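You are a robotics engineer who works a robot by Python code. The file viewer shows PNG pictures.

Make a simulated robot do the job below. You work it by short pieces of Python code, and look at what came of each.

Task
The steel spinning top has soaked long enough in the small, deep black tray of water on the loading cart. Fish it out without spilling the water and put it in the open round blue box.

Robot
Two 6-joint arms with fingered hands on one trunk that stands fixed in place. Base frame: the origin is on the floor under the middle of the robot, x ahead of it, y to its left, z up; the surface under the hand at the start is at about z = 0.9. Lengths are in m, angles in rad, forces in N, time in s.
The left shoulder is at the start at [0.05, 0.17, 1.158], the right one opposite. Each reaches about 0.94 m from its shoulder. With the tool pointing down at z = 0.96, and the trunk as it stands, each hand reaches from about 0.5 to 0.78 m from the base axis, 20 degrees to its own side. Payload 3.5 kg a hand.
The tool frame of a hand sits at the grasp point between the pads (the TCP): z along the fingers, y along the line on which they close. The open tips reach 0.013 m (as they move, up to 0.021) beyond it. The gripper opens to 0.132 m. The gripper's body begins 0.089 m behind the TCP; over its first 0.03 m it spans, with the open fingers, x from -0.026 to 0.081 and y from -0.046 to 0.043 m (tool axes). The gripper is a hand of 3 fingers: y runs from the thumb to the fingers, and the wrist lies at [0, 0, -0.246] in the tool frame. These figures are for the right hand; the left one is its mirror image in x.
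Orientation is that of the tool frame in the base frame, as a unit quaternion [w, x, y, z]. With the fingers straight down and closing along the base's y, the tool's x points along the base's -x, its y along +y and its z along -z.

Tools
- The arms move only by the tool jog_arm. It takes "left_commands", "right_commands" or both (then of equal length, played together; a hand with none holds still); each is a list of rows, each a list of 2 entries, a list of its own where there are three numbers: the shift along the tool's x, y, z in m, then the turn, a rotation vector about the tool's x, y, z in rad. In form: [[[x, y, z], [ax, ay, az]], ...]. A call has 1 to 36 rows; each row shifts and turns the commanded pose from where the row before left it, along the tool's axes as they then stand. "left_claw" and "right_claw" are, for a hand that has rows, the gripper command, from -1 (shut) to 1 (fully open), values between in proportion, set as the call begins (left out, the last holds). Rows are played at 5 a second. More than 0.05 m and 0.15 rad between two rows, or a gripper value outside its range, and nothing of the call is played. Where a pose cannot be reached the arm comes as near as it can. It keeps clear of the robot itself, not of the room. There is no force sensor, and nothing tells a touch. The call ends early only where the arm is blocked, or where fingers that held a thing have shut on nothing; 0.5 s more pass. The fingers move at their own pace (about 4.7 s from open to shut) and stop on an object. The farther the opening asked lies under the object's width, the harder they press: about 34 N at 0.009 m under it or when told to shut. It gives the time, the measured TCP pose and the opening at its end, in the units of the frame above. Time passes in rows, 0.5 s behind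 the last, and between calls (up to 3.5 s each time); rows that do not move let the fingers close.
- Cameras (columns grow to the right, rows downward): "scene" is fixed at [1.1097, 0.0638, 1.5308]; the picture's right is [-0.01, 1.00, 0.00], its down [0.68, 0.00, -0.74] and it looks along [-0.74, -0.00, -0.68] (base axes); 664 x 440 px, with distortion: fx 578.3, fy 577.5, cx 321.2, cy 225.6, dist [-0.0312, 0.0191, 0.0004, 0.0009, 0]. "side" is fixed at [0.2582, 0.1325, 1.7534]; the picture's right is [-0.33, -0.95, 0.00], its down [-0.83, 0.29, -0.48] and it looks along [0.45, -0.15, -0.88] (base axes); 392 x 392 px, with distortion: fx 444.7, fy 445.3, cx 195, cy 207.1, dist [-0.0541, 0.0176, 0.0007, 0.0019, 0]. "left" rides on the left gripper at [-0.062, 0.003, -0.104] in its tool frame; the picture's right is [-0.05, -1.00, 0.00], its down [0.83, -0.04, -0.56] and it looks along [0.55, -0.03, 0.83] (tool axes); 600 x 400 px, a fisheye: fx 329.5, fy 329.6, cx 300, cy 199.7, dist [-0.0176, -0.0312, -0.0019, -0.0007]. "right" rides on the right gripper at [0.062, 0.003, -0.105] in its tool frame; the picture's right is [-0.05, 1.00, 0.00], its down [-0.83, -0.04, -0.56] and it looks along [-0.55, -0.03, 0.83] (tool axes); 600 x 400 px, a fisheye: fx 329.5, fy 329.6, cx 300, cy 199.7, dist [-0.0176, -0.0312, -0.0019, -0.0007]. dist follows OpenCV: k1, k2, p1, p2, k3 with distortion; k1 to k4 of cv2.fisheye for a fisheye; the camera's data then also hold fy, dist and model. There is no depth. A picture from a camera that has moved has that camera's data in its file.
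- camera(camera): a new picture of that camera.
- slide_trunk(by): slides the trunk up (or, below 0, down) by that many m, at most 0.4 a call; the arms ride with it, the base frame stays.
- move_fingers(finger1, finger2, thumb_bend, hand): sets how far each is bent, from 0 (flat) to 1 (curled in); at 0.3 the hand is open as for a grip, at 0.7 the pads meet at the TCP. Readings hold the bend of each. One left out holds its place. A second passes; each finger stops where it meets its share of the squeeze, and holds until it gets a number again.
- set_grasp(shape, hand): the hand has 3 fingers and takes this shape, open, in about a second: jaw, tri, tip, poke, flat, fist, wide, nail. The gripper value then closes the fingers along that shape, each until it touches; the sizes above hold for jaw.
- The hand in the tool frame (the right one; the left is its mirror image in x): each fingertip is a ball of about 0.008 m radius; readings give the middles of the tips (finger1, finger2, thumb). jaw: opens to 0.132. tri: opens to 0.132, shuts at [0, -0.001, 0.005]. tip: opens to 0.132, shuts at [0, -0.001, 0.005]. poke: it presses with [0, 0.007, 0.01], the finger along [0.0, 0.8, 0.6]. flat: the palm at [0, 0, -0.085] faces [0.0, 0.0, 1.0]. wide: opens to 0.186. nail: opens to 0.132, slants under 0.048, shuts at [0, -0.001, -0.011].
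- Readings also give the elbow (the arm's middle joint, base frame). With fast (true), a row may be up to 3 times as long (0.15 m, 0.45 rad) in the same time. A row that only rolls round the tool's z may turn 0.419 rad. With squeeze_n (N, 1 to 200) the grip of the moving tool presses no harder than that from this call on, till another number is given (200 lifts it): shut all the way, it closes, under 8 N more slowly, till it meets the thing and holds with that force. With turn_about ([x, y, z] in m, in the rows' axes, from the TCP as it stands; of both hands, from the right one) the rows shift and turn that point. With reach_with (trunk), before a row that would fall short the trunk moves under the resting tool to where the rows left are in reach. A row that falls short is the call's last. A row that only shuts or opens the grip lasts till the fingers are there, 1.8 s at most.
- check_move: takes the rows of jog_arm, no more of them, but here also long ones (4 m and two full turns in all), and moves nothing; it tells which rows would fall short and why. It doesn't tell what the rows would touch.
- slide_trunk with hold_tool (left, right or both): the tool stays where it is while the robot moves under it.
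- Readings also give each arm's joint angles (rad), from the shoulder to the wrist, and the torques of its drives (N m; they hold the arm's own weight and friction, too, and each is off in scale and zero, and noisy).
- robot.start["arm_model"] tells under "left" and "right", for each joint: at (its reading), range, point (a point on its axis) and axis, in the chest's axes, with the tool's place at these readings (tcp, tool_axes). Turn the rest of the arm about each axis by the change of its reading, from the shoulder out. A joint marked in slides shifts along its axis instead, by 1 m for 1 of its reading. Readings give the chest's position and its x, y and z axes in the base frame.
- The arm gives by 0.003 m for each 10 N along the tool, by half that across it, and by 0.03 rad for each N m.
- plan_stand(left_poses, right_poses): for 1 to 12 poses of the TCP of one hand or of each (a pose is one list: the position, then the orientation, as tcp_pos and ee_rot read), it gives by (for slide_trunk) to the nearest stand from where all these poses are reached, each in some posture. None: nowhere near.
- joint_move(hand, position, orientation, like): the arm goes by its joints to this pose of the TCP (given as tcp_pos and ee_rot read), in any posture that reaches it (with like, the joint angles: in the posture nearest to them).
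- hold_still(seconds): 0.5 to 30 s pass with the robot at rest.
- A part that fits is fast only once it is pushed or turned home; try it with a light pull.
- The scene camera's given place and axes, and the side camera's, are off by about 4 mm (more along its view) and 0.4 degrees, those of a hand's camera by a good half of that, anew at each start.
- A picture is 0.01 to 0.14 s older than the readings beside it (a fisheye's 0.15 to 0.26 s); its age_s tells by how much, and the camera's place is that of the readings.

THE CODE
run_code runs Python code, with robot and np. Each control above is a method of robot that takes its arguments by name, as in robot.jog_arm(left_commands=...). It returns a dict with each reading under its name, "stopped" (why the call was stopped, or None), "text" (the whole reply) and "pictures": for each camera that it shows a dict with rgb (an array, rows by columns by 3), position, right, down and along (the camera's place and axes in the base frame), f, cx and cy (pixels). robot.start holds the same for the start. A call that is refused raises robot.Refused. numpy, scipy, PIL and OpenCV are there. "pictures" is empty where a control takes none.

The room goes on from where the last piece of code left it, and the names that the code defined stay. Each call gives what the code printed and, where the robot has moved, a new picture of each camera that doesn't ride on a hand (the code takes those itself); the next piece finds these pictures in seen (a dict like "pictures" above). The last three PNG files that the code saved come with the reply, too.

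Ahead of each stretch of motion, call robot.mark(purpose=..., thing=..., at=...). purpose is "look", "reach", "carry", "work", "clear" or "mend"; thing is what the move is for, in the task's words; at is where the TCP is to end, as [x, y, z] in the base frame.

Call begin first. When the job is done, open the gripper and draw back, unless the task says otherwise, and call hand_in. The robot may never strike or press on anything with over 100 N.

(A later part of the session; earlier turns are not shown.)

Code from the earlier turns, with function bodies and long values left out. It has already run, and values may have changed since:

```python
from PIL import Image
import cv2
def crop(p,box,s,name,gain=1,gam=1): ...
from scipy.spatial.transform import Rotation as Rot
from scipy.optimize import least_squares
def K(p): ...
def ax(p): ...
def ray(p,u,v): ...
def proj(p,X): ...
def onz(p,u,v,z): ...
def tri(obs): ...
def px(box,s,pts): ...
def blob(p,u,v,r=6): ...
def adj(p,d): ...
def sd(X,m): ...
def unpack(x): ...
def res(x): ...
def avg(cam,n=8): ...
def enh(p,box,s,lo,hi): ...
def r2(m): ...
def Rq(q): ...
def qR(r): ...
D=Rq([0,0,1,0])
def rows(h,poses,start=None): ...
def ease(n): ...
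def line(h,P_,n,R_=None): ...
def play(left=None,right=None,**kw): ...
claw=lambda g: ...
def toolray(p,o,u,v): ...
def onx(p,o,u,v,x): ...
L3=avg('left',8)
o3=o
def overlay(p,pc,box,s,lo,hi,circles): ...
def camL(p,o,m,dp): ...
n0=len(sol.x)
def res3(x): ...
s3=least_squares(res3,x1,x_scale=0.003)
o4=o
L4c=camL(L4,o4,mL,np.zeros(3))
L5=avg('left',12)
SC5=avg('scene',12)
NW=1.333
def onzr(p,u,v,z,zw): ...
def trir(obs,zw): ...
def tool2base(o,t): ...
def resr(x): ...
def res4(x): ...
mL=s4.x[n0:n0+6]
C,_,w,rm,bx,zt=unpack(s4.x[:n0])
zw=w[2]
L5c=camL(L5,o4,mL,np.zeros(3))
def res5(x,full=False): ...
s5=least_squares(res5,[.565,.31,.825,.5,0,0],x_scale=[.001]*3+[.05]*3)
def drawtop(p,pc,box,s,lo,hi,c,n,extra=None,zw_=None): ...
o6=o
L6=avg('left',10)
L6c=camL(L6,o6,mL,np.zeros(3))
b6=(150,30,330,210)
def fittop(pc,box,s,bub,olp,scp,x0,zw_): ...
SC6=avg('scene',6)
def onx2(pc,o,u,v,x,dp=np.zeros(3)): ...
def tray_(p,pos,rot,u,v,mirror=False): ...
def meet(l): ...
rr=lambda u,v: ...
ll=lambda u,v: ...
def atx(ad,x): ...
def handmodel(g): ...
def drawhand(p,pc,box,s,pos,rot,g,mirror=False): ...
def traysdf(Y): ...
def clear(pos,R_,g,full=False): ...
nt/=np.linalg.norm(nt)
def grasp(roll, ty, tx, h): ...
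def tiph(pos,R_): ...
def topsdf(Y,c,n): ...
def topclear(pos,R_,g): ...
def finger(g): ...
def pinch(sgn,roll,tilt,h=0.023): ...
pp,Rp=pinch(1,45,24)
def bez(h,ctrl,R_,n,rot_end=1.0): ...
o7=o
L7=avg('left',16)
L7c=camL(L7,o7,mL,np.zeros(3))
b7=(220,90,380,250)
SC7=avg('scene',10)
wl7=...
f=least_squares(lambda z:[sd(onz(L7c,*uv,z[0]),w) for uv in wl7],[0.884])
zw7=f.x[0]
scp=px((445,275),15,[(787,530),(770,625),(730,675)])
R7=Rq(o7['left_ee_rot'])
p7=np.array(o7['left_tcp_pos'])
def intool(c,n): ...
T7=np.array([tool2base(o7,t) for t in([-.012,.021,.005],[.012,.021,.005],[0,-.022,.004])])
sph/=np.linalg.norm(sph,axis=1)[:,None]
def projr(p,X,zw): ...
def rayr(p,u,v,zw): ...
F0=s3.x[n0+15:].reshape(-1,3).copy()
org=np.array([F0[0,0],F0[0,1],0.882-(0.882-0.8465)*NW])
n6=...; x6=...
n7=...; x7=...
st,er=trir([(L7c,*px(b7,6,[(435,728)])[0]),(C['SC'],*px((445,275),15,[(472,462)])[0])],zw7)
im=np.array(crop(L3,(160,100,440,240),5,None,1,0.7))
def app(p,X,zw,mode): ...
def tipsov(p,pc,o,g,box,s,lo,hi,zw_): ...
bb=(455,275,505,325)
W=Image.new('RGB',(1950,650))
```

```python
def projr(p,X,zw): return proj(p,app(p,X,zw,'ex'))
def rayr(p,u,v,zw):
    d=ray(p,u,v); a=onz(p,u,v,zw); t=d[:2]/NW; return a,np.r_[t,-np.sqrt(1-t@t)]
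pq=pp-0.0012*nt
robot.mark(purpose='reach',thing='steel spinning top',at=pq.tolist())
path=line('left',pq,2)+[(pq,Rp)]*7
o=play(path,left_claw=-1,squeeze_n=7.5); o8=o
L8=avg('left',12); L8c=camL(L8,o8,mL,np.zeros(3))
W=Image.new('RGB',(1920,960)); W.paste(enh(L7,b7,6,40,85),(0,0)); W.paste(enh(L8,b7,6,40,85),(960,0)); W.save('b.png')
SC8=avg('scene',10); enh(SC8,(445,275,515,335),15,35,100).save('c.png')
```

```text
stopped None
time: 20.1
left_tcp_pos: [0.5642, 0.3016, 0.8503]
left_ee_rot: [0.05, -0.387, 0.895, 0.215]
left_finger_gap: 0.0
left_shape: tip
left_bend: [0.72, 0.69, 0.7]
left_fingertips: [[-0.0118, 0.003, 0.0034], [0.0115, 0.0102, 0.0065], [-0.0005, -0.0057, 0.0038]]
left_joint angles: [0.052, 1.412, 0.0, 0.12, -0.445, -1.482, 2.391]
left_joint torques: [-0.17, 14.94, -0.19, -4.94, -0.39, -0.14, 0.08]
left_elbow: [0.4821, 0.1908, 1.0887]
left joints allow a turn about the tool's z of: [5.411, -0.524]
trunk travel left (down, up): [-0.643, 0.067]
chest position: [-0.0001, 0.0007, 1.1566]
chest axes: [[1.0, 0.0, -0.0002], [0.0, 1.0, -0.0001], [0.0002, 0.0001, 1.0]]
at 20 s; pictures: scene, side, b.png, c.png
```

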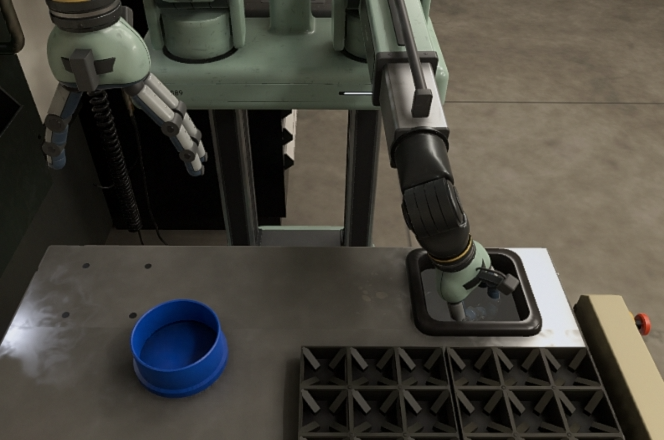

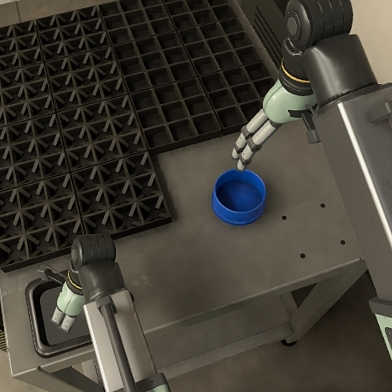

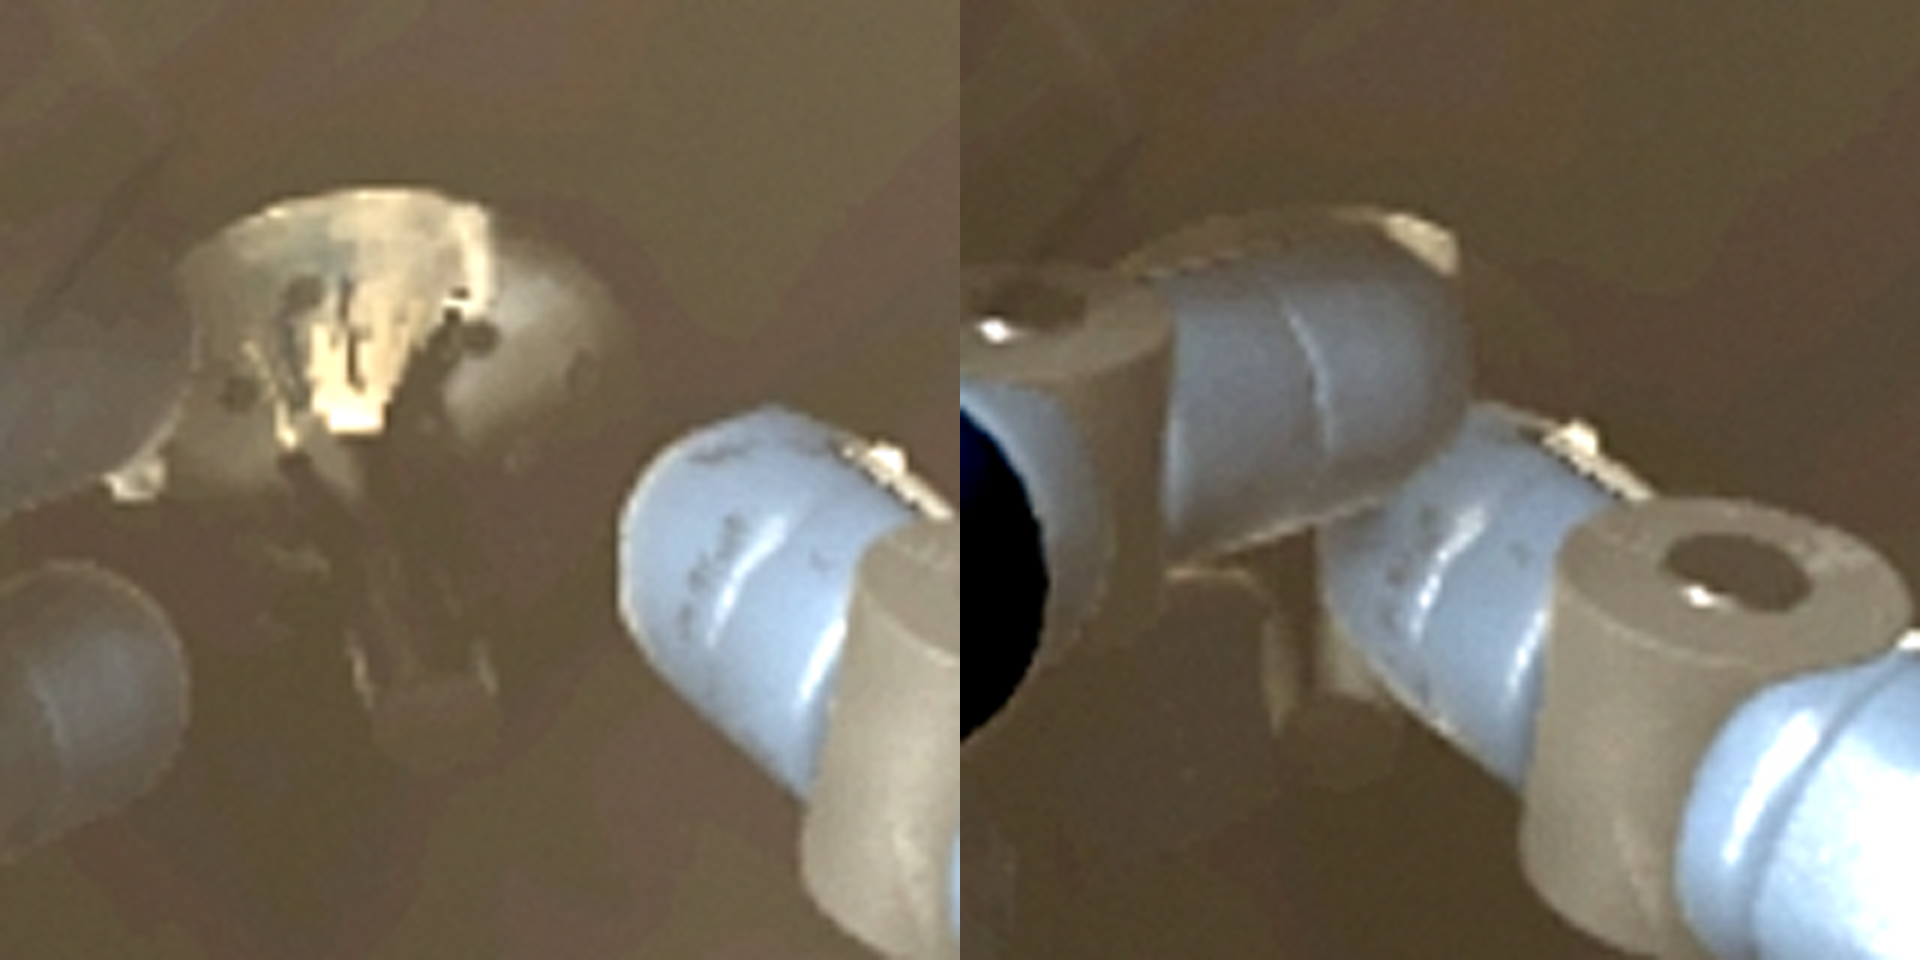

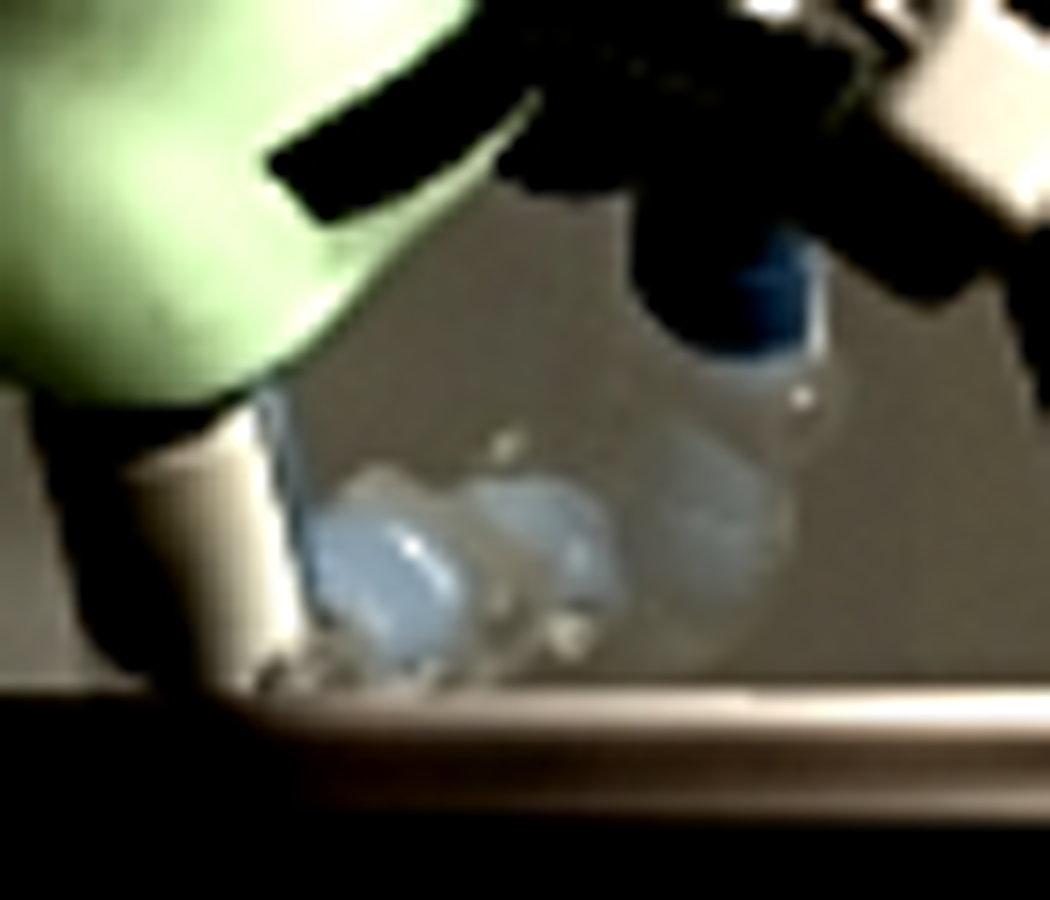

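```python
Gv=Rot.from_euler('z',45,degrees=True)*D
rv=(Rp.inv()*Gv).as_rotvec()
R9=Rp*Rot.from_rotvec(rv*0.35); p9=np.array([0.5655,0.291,0.874])
path=bez('left',[pq+[0,-0.003,0.012],p9],R9,9)
print([round(clear(p_,R_,0.004)[0]*1000,1) for p_,R_ in path])
robot.mark(purpose='carry',thing='steel spinning top',at=p9.tolist())
o=play(path); o9=o
L9=avg('left',12); L9c=camL(L9,o9,mL,np.zeros(3))
W=Image.new('RGB',(1920,960)); W.paste(enh(L8,b7,6,40,85),(0,0)); W.paste(enh(L9,b7,6,30,95),(960,0)); W.save('b.png')
SC9=avg('scene',10); enh(SC9,(445,275,515,335),15,35,100).save('c.png')
crop(L9,(0,0,600,400),2,'a.png',1,0.7)
```

```text
[np.float64(9.8), np.float64(10.2), np.float64(11.1), np.float64(12.1), np.float64(12.3), np.float64(12.4), np.float64(12.4), np.float64(12.4), np.float64(12.3)]
stopped None
time: 22.3
left_tcp_pos: [0.5658, 0.2912, 0.8742]
left_ee_rot: [0.031, -0.389, 0.91, 0.141]
left_finger_gap: 0.0
left_shape: tip
left_bend: [0.72, 0.69, 0.7]
left_fingertips: [[-0.0118, 0.003, 0.0034], [0.0115, 0.0102, 0.0065], [-0.0005, -0.0057, 0.0038]]
left_joint angles: [0.098, 1.482, 0.0, 0.113, -0.288, -1.51, 2.302]
left_joint torques: [0.06, 16.05, -0.34, -3.26, -0.26, -0.15, 0.04]
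left_elbow: [0.48, 0.2127, 1.1187]
left joints allow a turn about the tool's z of: [5.236, -0.698]
trunk travel left (down, up): [-0.643, 0.067]
chest position: [-0.0, 0.0007, 1.1566]
chest axes: [[1.0, 0.0, -0.0003], [0.0, 1.0, -0.0001], [0.0003, 0.0001, 1.0]]
at 22 s; pictures: scene, side, b.png, c.png, a.png
```

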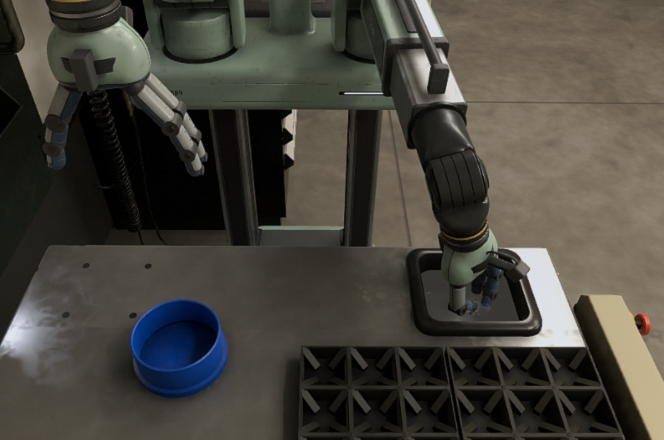

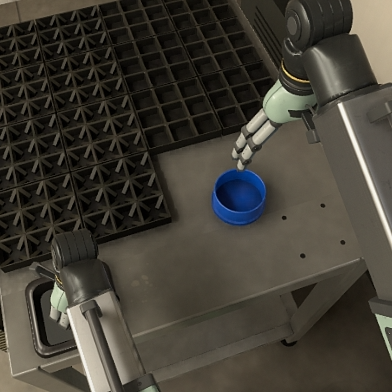

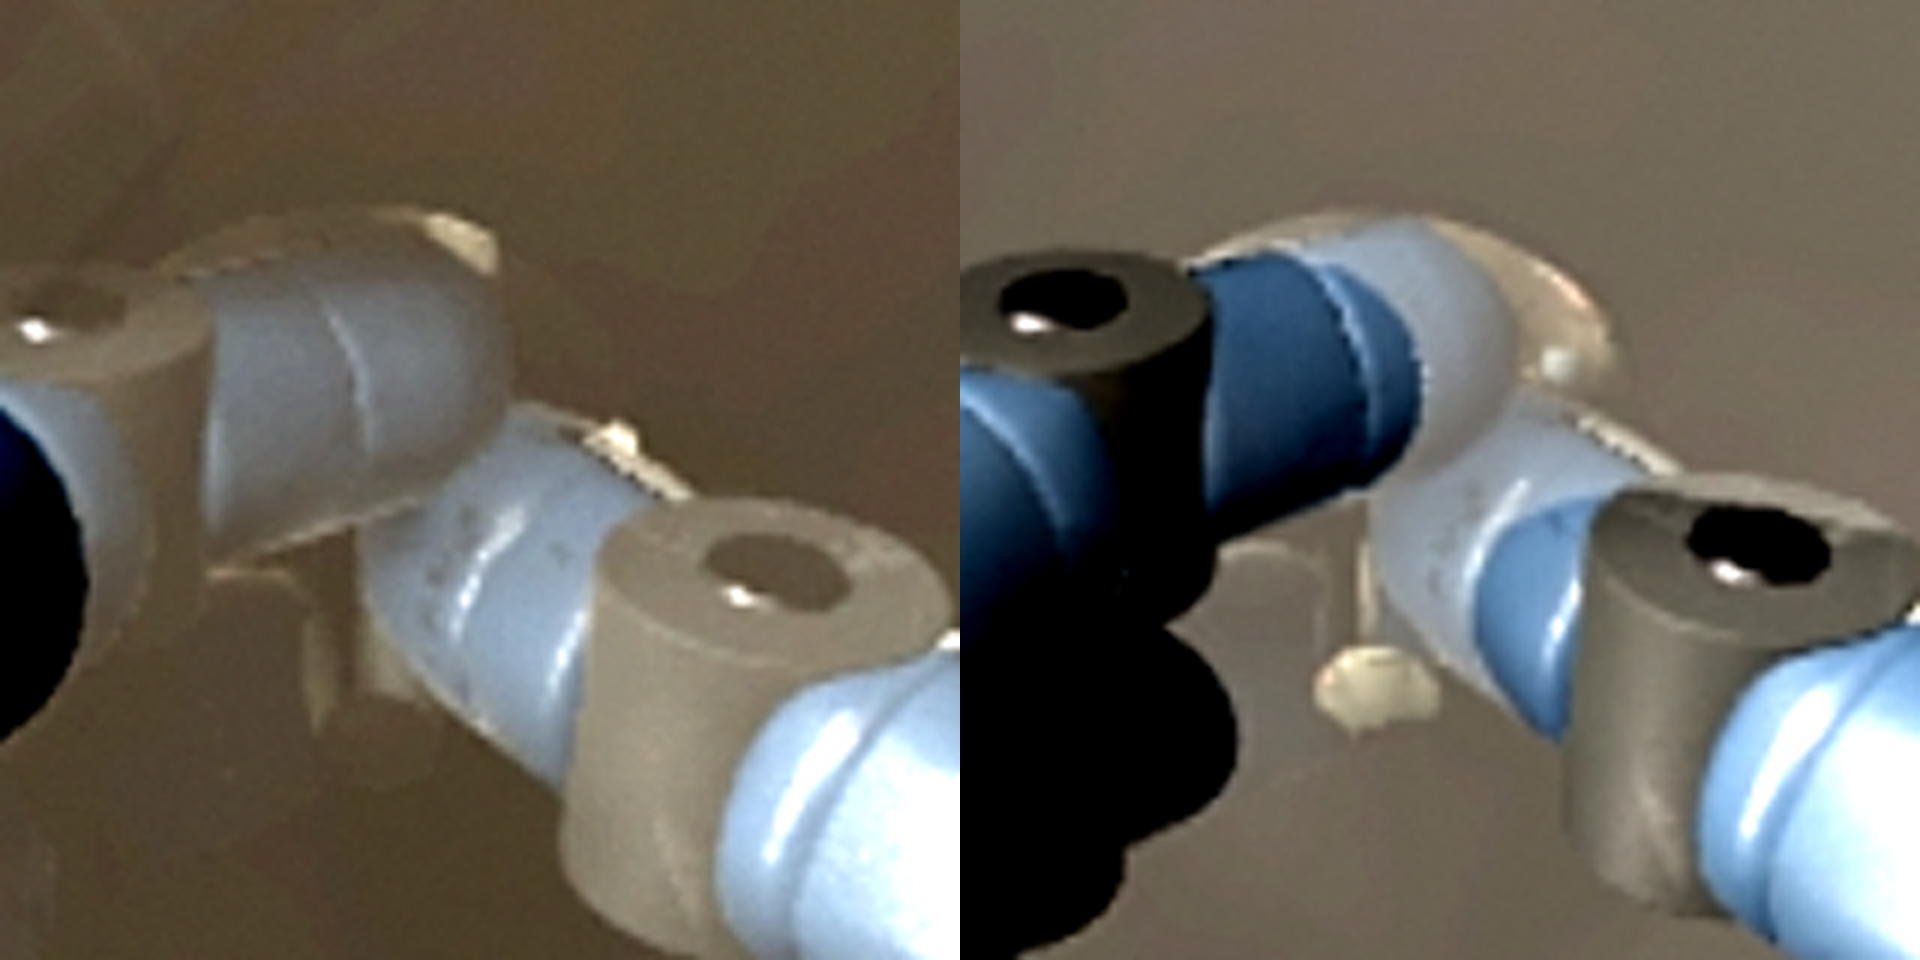

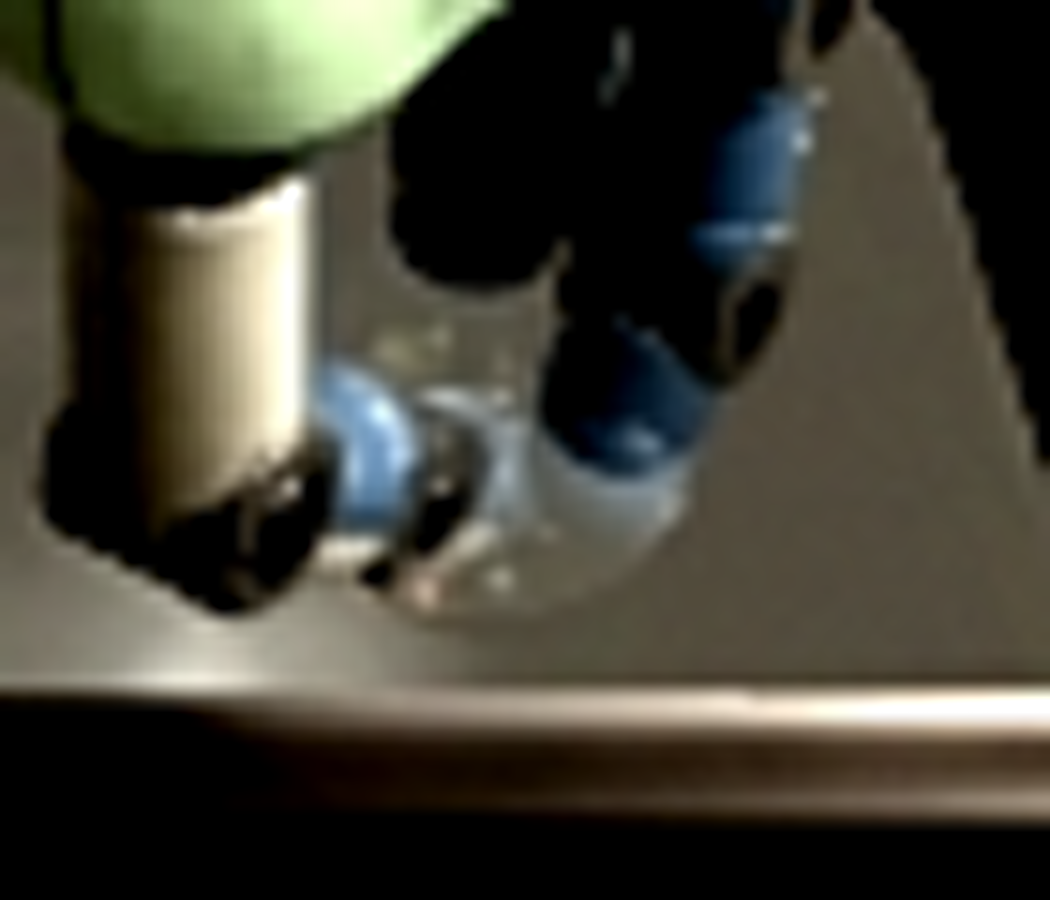

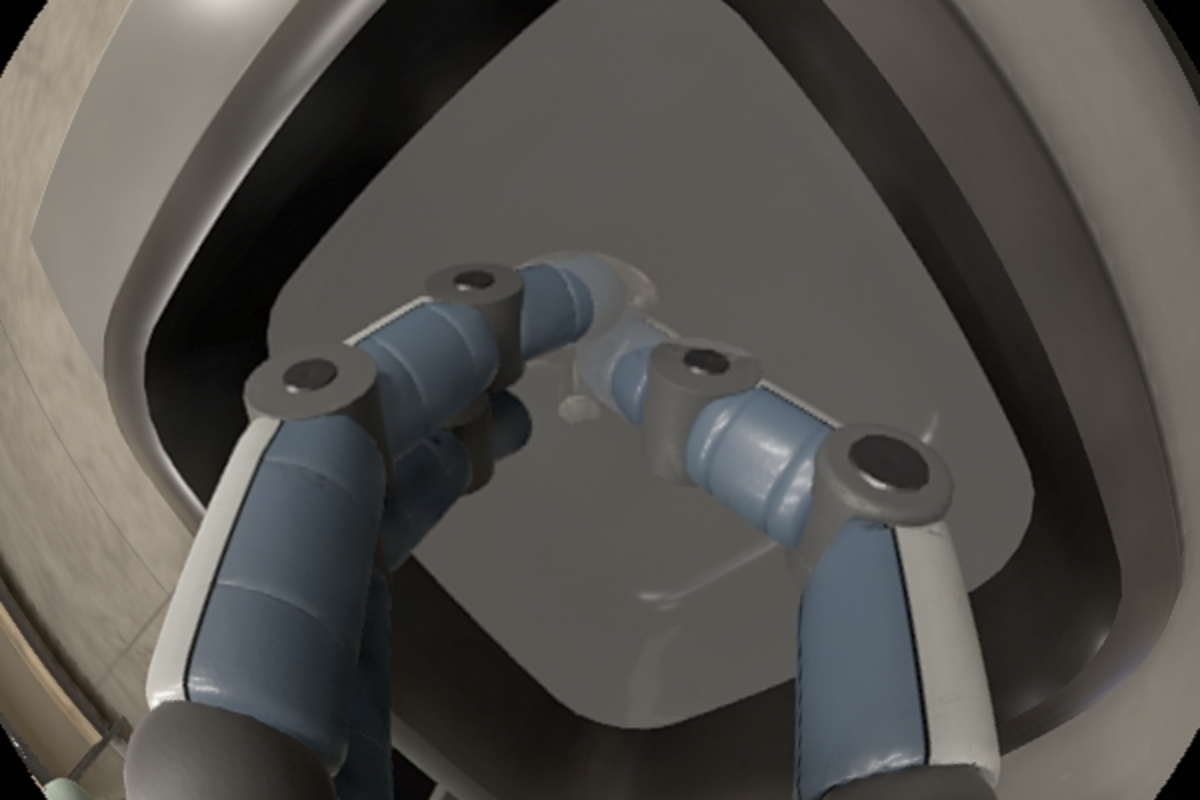

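```python
p10=np.array([0.568,0.283,0.945])
path=bez('left',[p9+[0.001,-0.006,0.03],p10],Gv,15)
print([float(round(clear(p_,R_,0.004)[0]*1000,1)) for p_,R_ in path])
robot.mark(purpose='carry',thing='steel spinning top',at=p10.tolist())
o=play(path); o10=o
L10=avg('left',6); SC10=avg('scene',6)
o=robot.hold_still(seconds=3); o11=o; print(o['left_fingertips'],o['left_tcp_pos'])
L11=avg('left',6); SC11=avg('scene',6); R11=avg('right',6); SD11=avg('side',6)
W=Image.new('RGB',(1920,960)); W.paste(crop(L10,b7,6,None,1.1,.6),(0,0)); W.paste(crop(L11,b7,6,None,1.1,.6),(960,0)); W.save('b.png')
bs_=(430,225,530,325)
W=Image.new('RGB',(1800,900)); W.paste(crop(SC10,bs_,9,None,1.2,.6),(0,0)); W.paste(crop(SC11,bs_,9,None,1.2,.6),(900,0)); W.save('c.png')
W=Image.new('RGB',(1500,900)); W.paste(crop(R11,(540,10,600,100),10,None,1.2,.6),(0,0)); W.paste(crop(SD11,(15,255,105,345),10,None,1.2,.7),(600,0)); W.save('a.png')
```

```text
[12.4, 12.6, 12.9, 14.4, 16.8, 20.4, 25.5, 28.0, 30.8, 34.2, 38.0, 41.7, 44.6, 46.5, 47.2]
stopped None
time: 25.6
left_tcp_pos: [0.5683, 0.2838, 0.9466]
left_ee_rot: [0.0, -0.384, 0.923, 0.0]
left_finger_gap: 0.0
left_shape: tip
left_bend: [0.72, 0.69, 0.7]
left_fingertips: [[-0.0118, 0.003, 0.0034], [0.0115, 0.0102, 0.0065], [-0.0005, -0.0057, 0.0038]]
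left_joint angles: [0.215, 1.635, 0.0, 0.112, -0.002, -1.635, 2.143]
left_joint torques: [0.19, 16.22, -0.22, 0.7, 0.1, -0.17, 0.03]
left_elbow: [0.4676, 0.262, 1.1848]
left joints allow a turn about the tool's z of: [5.061, -0.873]
trunk travel left (down, up): [-0.643, 0.067]
chest position: [-0.0, 0.0008, 1.1566]
chest axes: [[1.0, 0.0, -0.0003], [0.0, 1.0, -0.0002], [0.0003, 0.0002, 1.0]]
[[-0.0118, 0.003, 0.0034], [0.0115, 0.0102, 0.0065], [-0.0005, -0.0057, 0.0038]] [0.5683, 0.2838, 0.9466]
at 29 s; pictures: scene, side, b.png, c.png, a.png
```

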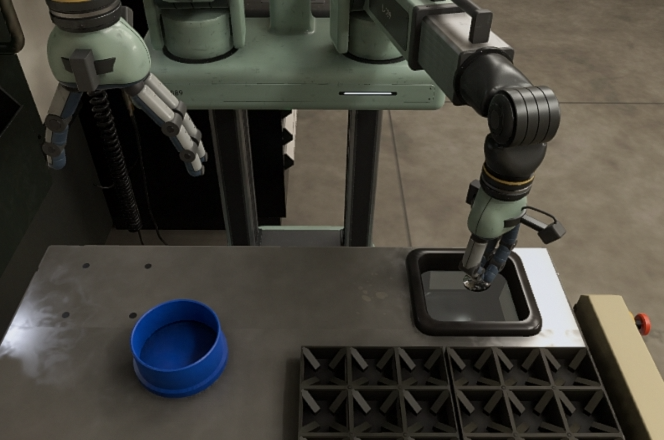

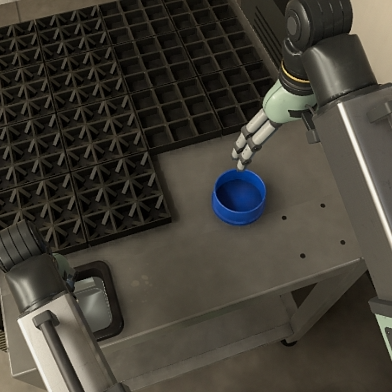

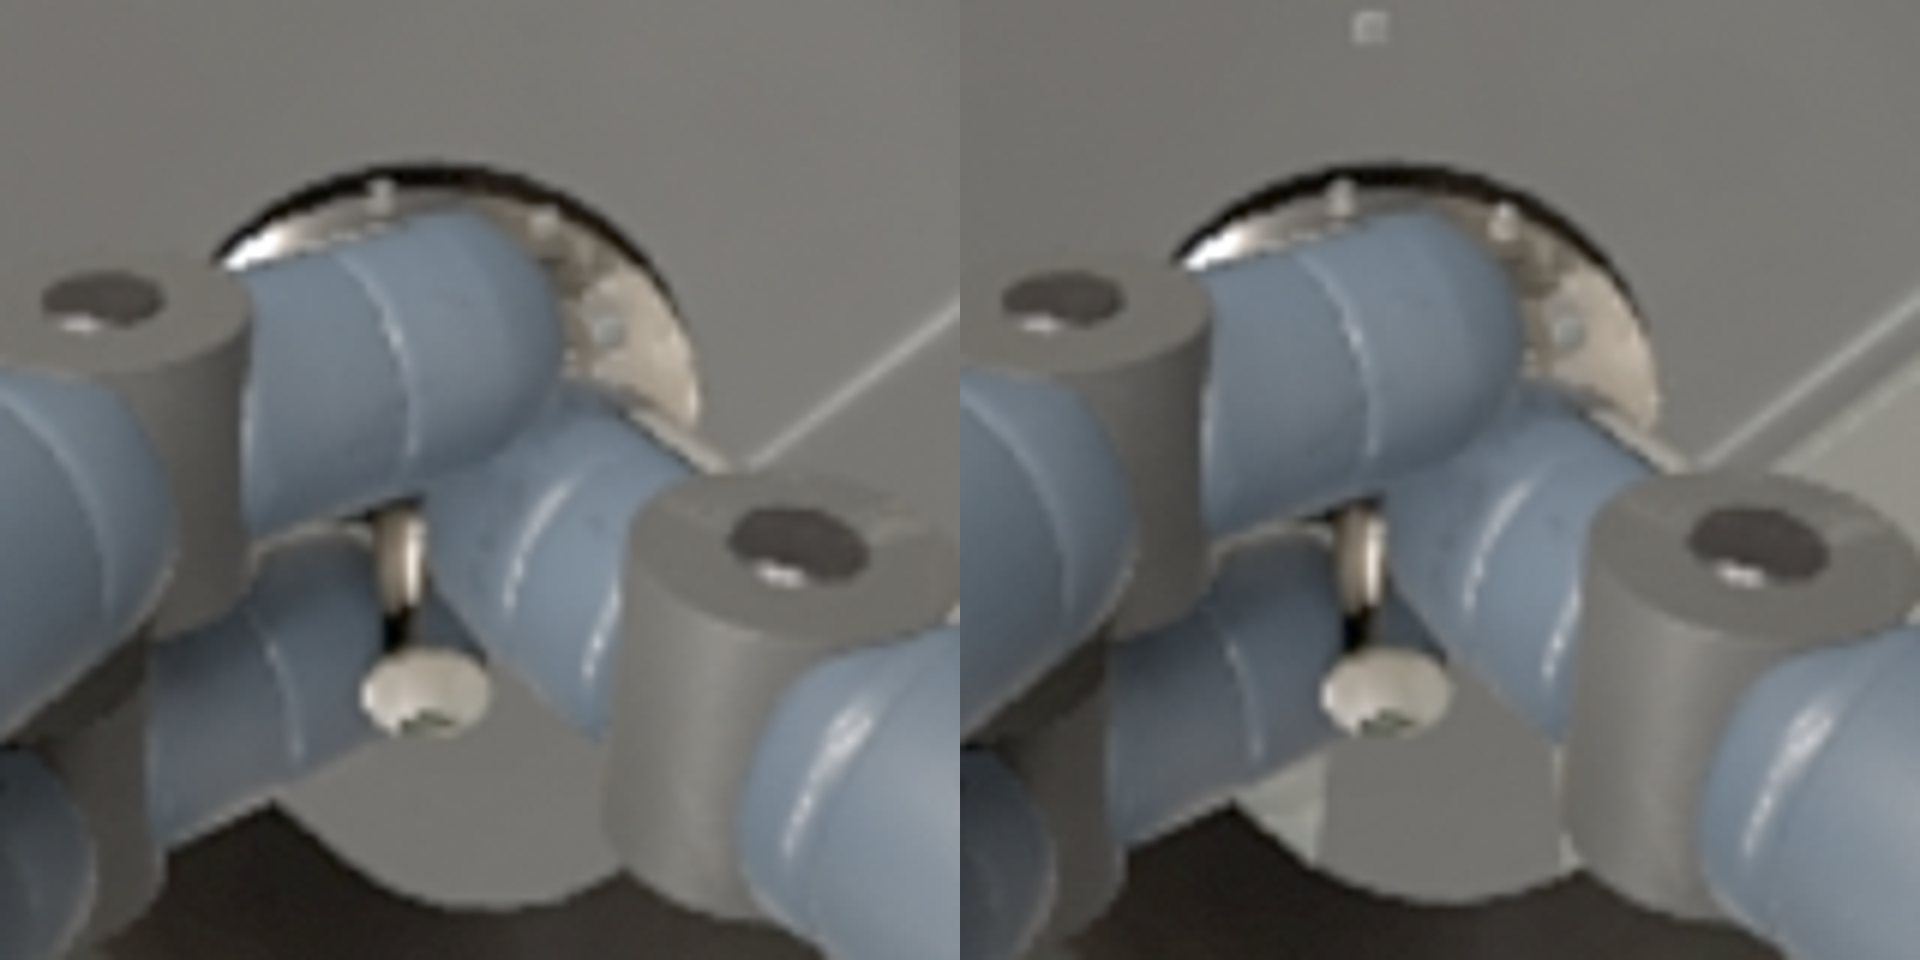

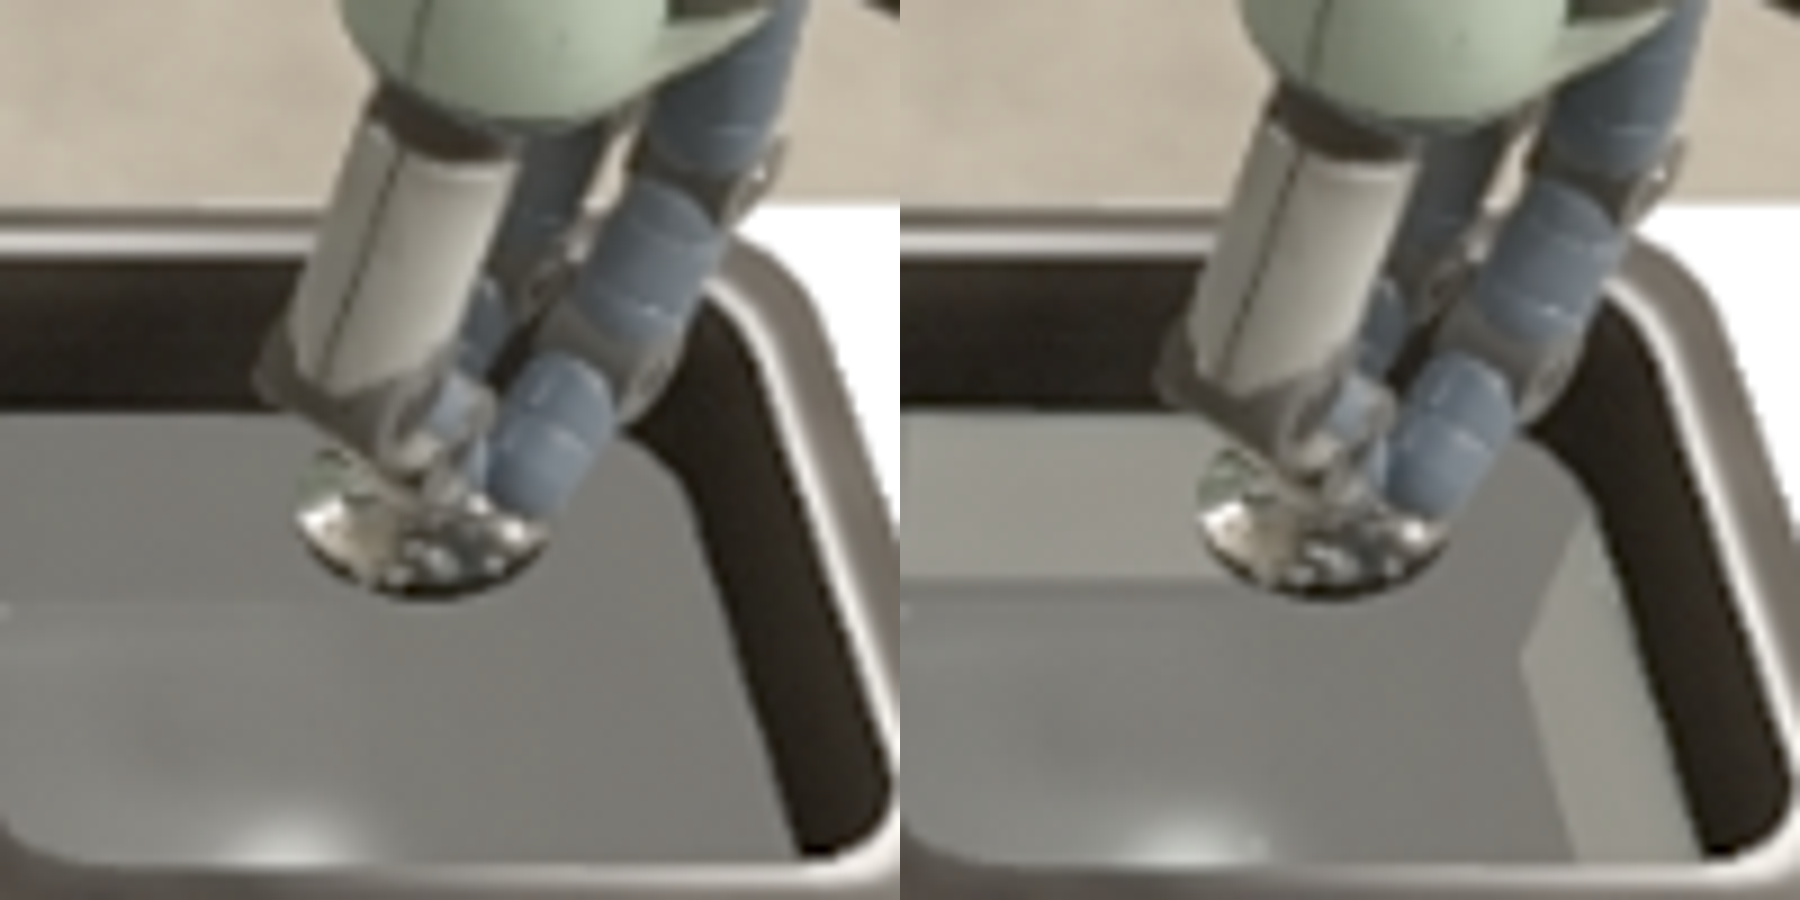

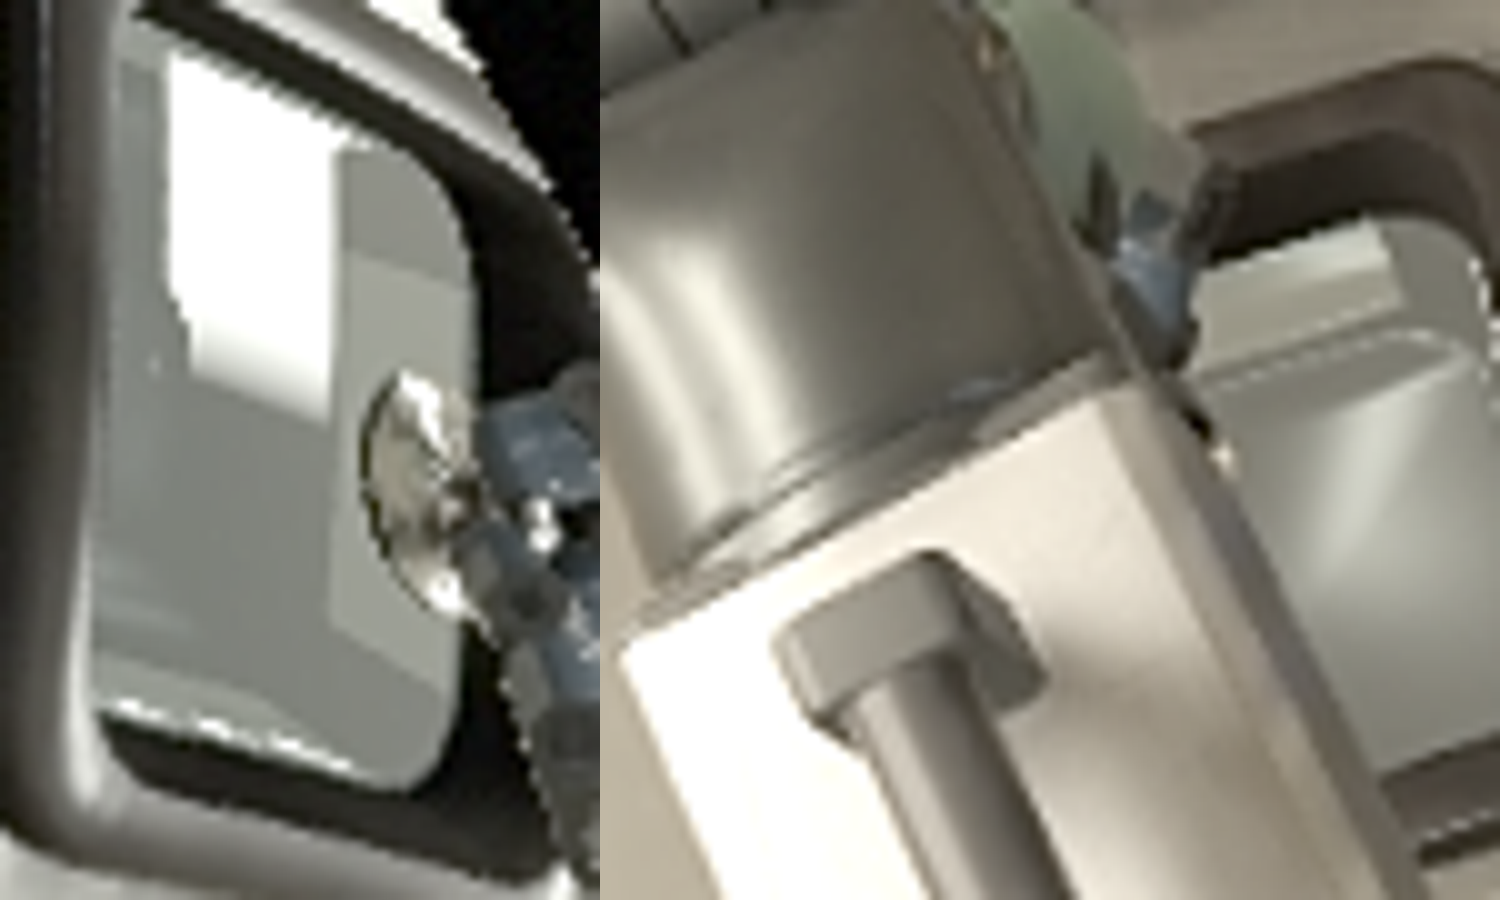

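```python
o=robot.hold_still(seconds=4); o12=o; print(o['left_fingertips'],o['left_tcp_pos'])
L12=avg('left',6); SC12=avg('scene',6); R12=avg('right',6)
W=Image.new('RGB',(1200,1600)); W.paste(crop(L11,(0,0,600,400),2,None,1,.7),(0,0)); W.paste(crop(L12,(0,0,600,400),2,None,1,.7),(0,800)); W.save('a.png')
L12c=camL(L12,o12,mL,np.zeros(3))
ols=[(L12c,px(b7,6,[(215,258),(300,190),(420,162),(540,185),(640,260),(695,360),(697,425)]),.0003),(C['SC'],px(bs_,9,[(298,500),(320,560),(380,595),(450,600),(520,568),(548,525),(318,455)]),.001),(C['R'],px((540,10),10,[(400,370),(365,430),(365,510),(400,580),(450,617)]),.0015)]
def rs(x):
    n=np.r_[x[3:5],1]; n/=np.linalg.norm(n); r=[]
    for cam,l,sg in ols:
        for uv in l:
            a,d=cam['position'],ray(cam,*uv); Y=a+d*((x[:3]-a)@n)/(d@n); r.append((np.linalg.norm(Y-x[:3])-x[5])/sg)
    r+=list(proj(L12c,x[:3]+x[6]*n)[0]-px(b7,6,[(426,697)])[0]); r+=list((proj(C['R'],x[:3]+x[6]*n)[0]-px((540,10),10,[(545,525)])[0])/1.5); r.append((x[5]-.0185)/.0004); r.append((x[6]-.031)/.002)
    return np.array(r)
s_=least_squares(rs,[.565,.28,.918,0,0,.0185,.031],x_scale=[.001]*3+[.05]*2+[.001]*2); print(s_.x,s_.fun.round(1))
Rh=Rq(o12['left_ee_rot']); nh=np.r_[s_.x[3:5],1]; nh/=np.linalg.norm(nh)
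ctool=Rh.inv().apply(s_.x[:3]-np.array(o12['left_tcp_pos'])); ntool=Rh.inv().apply(nh); print(ctool,ntool)
W=Image.new('RGB',(1920,960)); W.paste(crop(L10,b7,6,None,1.1,.6),(0,0)); W.paste(crop(L12,b7,6,None,1.1,.6),(960,0)); W.save('b.png')
# the racks near the way
for z in (0.90,0.93): print(onz(C['SC'],301,346,z),onz(C['SD'],171,222,z),onz(C['R'],444,111,z))
```

```text
[[-0.0118, 0.003, 0.0034], [0.0115, 0.0102, 0.0065], [-0.0005, -0.0057, 0.0038]] [0.5683, 0.2838, 0.9466]
[ 0.5667  0.2827  0.9224 -0.0893 -0.1094  0.0191  0.0312] [-0.2  0.7  0.8  0.  -1.5  0.1  1.2 -1.  -0.5  0.2  0.2 -0.3  0.7  0.3
  1.1  0.4  0.4 -0.6 -0.2 -0.5 -0.1  0.2  0.9  1.5  0.1]
[0.0019 0.0004 0.0242] [ 0.1392 -0.0137 -0.9902]
[0.6613 0.0397 0.9   ] [0.6795 0.0402 0.9   ] [0.6814 0.0425 0.9   ]
[0.6827 0.041  0.93  ] [0.6647 0.0433 0.93  ] [0.6714 0.0284 0.93  ]
at 33 s; pictures: scene, side, a.png, b.png
```

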